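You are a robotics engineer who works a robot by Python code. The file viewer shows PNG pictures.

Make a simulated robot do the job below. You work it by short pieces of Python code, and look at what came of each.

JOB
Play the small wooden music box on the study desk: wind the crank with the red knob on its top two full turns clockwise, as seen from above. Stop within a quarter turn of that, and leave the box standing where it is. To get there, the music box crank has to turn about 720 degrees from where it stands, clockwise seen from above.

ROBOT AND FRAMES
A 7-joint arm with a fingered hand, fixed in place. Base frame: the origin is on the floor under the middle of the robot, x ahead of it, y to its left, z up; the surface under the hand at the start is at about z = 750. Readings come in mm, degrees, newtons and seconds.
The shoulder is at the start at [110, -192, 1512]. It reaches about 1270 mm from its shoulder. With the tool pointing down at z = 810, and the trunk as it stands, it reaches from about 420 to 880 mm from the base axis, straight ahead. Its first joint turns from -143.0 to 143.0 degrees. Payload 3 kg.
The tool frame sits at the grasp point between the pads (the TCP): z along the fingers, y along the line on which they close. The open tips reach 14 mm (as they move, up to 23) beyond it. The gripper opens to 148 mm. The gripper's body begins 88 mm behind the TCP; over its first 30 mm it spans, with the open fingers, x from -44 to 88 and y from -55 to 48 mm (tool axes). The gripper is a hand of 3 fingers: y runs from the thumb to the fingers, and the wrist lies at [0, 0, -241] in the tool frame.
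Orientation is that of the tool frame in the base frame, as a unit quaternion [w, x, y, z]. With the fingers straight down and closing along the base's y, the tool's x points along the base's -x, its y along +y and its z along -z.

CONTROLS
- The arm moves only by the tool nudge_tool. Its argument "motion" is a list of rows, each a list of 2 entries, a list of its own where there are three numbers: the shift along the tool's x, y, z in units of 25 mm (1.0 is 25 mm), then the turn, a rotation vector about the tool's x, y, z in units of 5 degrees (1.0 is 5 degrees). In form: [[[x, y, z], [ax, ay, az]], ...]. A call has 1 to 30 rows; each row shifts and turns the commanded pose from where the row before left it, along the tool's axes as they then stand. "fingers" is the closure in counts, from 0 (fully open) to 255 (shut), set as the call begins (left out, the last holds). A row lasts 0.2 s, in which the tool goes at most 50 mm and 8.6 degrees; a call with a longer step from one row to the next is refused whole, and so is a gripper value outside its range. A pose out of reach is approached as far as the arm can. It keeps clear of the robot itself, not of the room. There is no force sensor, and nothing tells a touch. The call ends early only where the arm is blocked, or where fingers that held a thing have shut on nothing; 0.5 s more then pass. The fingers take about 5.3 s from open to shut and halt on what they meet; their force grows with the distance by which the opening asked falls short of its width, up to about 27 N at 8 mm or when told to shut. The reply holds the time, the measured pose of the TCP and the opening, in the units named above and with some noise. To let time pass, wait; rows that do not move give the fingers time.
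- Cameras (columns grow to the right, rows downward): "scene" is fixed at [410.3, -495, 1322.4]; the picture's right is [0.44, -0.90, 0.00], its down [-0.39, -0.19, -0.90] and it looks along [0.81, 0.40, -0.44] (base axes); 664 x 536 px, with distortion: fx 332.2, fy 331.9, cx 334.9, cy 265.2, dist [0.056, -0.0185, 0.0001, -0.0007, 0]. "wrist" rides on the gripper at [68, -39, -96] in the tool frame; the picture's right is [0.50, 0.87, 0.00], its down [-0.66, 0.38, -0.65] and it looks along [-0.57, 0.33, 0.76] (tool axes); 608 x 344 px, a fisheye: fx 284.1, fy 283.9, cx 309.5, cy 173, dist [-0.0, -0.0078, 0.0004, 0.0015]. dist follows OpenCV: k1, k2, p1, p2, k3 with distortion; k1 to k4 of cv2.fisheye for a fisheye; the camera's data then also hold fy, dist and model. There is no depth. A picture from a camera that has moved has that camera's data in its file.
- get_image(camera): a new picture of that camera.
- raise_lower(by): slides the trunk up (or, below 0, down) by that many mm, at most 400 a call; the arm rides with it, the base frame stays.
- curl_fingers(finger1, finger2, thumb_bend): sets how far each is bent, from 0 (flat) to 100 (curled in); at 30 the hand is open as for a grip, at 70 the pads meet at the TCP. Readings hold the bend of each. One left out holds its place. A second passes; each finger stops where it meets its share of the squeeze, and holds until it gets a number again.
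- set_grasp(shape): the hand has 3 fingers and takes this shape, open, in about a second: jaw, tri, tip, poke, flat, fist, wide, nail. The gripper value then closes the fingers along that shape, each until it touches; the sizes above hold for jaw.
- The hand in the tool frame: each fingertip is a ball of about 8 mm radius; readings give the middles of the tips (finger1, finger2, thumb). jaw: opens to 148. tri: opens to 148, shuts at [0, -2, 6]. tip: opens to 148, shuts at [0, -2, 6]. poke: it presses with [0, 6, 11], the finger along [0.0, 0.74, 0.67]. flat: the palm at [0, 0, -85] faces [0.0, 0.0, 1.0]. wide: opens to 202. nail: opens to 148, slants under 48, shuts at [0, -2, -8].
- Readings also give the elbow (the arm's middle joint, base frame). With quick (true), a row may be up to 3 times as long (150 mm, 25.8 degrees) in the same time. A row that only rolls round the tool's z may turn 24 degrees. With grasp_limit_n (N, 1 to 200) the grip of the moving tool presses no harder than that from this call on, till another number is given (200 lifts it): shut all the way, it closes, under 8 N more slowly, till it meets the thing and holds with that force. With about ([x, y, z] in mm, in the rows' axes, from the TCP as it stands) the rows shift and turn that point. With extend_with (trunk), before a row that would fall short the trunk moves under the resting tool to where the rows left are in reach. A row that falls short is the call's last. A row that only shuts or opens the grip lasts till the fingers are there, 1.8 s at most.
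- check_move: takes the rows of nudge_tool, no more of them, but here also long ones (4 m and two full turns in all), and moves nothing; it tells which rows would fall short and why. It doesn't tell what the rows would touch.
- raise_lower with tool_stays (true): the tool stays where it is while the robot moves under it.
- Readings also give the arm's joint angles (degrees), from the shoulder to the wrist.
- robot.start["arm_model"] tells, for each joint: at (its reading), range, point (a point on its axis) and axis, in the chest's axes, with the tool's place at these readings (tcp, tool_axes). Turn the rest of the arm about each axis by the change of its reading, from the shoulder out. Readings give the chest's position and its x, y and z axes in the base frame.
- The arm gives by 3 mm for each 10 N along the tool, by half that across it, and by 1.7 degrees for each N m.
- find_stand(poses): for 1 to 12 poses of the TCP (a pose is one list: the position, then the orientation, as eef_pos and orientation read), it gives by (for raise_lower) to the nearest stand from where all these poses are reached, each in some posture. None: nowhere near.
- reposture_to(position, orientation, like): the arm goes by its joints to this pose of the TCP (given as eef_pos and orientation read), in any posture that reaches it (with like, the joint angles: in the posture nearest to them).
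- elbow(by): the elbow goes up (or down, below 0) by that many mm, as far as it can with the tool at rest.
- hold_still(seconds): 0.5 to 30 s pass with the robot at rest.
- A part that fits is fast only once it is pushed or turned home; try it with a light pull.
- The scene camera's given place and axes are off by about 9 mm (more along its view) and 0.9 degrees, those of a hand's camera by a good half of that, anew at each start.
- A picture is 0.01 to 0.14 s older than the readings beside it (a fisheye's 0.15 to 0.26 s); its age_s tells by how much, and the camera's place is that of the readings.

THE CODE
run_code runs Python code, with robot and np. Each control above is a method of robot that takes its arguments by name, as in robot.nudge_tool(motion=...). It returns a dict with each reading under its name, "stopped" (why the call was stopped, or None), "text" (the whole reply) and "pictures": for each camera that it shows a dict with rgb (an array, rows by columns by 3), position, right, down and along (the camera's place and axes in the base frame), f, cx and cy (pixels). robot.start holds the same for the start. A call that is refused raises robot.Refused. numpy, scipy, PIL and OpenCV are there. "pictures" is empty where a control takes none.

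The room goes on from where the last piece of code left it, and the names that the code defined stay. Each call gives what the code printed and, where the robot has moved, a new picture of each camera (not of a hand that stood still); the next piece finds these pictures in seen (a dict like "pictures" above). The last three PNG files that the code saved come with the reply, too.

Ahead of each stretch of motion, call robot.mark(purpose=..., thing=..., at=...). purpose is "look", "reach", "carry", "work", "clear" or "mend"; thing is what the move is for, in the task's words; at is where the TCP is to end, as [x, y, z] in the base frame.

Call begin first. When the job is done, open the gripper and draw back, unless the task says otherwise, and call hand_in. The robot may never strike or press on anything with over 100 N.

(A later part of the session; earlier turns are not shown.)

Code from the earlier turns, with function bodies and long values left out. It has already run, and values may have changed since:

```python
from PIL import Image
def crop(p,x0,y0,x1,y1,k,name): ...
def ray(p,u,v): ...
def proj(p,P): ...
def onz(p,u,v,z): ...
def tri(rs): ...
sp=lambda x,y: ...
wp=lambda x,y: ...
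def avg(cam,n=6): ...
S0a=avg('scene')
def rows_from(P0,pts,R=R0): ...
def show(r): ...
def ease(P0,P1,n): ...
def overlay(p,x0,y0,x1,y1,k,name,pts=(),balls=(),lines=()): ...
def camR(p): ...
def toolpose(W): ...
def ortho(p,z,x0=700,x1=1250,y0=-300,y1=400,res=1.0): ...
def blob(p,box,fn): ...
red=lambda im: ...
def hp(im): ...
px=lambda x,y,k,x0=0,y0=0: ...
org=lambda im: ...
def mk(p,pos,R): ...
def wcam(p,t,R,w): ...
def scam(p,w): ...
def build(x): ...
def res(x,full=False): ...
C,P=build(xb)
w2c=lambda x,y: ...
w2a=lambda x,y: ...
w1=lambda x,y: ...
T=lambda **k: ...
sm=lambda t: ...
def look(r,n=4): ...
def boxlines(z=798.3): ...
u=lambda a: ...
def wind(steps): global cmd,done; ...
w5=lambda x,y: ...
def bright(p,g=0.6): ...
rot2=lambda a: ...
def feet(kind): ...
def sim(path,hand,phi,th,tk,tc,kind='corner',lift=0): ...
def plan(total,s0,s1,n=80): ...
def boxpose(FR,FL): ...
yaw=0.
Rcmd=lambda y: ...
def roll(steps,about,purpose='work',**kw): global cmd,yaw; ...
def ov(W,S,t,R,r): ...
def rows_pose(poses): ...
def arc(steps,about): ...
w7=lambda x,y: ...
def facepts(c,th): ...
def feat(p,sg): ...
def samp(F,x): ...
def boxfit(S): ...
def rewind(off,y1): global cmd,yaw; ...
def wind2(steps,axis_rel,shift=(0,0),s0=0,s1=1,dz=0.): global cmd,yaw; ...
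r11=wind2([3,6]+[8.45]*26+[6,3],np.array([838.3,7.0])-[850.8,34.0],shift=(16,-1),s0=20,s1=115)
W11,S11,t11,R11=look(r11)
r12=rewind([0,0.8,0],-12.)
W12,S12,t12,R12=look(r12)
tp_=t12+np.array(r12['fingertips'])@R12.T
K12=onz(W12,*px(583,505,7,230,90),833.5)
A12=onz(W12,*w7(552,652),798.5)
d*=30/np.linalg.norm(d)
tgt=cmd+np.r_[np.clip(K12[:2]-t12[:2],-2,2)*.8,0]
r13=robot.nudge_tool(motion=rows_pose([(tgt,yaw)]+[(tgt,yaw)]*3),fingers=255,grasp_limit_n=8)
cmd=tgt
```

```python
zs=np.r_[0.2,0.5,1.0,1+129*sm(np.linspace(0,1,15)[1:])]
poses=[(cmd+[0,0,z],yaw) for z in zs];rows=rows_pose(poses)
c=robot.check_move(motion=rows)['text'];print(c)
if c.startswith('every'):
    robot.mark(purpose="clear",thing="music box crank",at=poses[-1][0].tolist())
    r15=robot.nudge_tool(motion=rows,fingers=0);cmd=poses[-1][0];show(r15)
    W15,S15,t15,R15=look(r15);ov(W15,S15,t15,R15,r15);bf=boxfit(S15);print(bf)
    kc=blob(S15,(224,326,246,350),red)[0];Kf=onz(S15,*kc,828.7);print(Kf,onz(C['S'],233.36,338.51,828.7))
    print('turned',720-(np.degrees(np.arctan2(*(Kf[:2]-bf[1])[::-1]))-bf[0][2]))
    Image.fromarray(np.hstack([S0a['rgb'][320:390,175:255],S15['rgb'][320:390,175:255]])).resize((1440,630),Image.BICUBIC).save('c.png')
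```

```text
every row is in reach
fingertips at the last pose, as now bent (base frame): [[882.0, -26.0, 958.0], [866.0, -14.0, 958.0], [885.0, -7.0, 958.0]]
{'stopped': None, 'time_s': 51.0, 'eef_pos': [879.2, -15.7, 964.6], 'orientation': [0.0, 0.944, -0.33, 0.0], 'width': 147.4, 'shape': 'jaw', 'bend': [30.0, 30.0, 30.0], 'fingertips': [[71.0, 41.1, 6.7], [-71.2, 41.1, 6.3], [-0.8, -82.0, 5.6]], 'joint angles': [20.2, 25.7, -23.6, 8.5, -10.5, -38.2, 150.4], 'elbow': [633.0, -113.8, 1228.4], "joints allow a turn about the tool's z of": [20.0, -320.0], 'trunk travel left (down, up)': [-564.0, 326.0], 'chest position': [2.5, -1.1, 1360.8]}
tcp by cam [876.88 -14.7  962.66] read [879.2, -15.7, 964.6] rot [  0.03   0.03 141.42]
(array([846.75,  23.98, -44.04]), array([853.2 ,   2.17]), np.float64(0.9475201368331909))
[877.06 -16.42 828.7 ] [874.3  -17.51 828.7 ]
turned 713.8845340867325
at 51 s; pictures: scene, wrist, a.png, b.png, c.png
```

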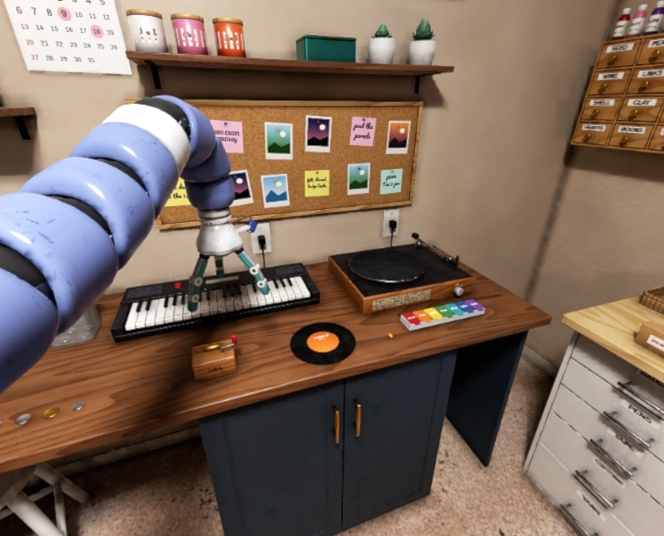

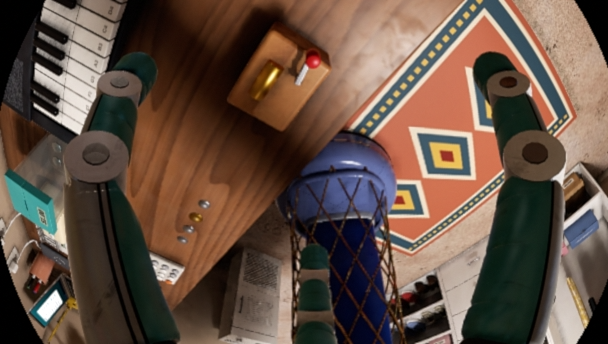

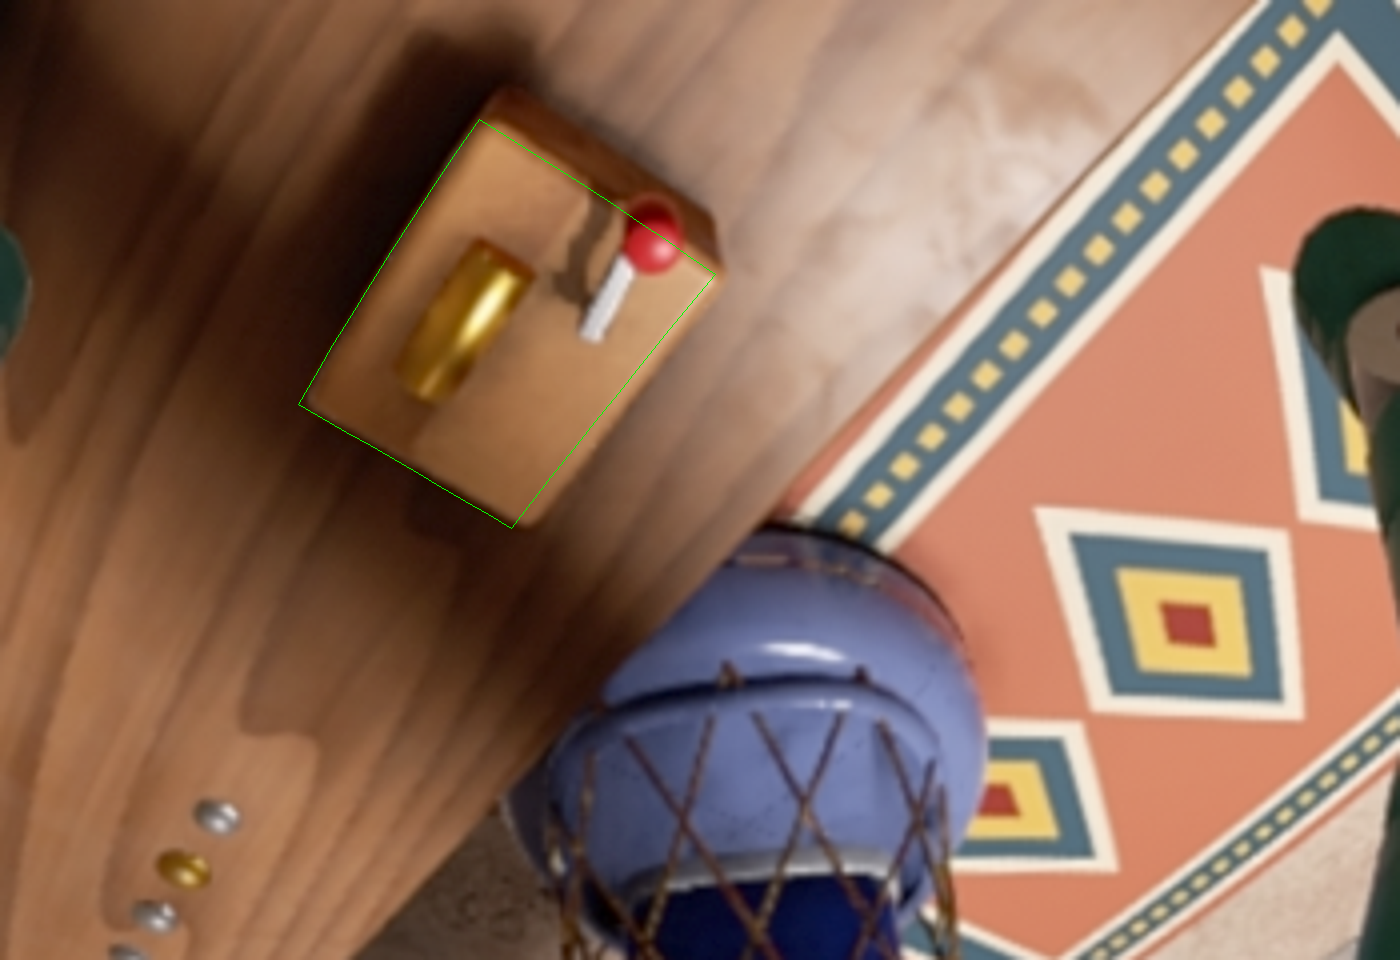

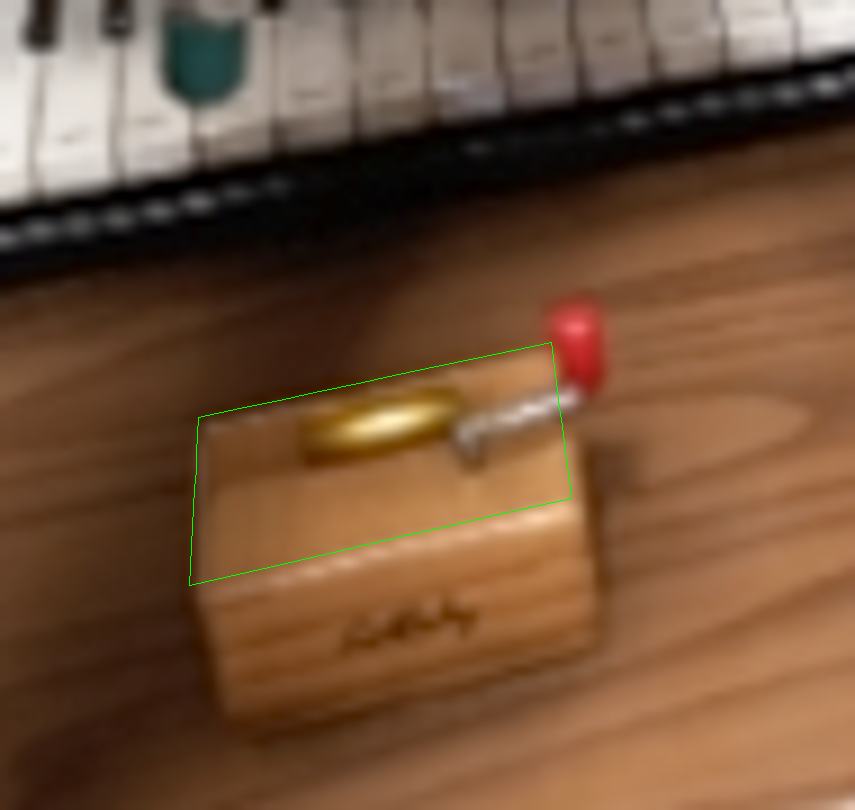

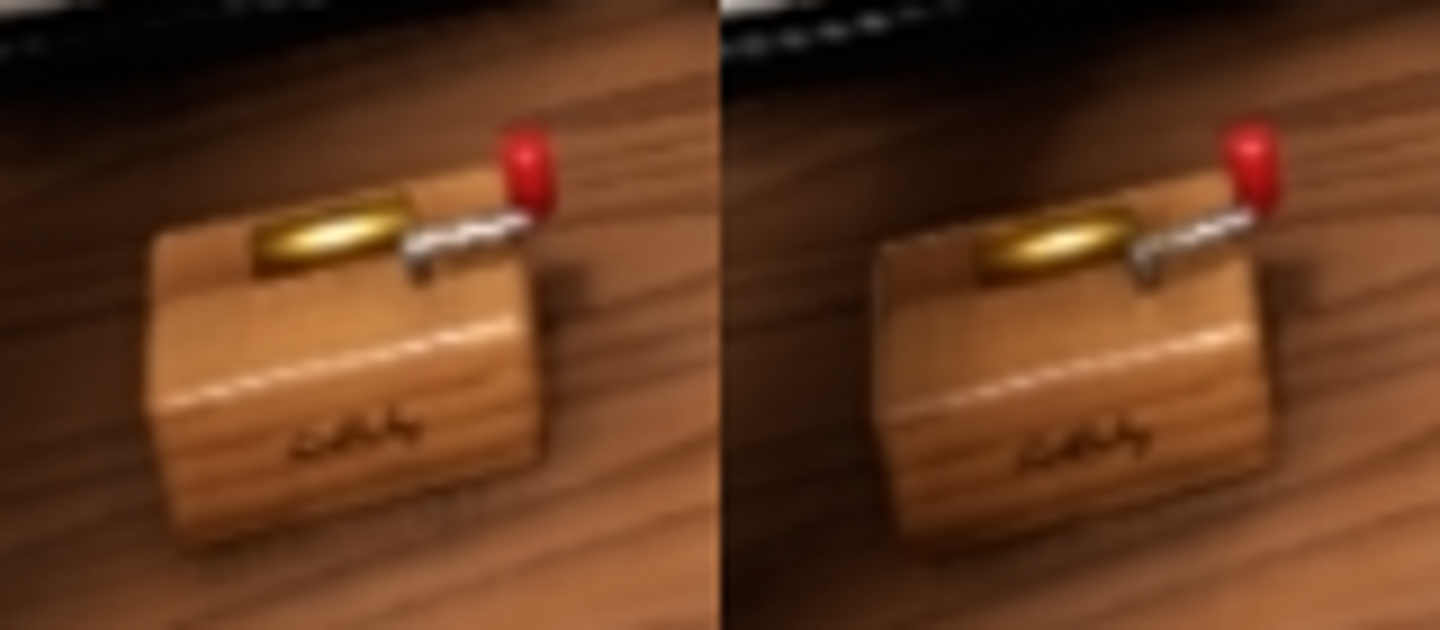

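Request:
hand_in()

```text
Handed in.
```

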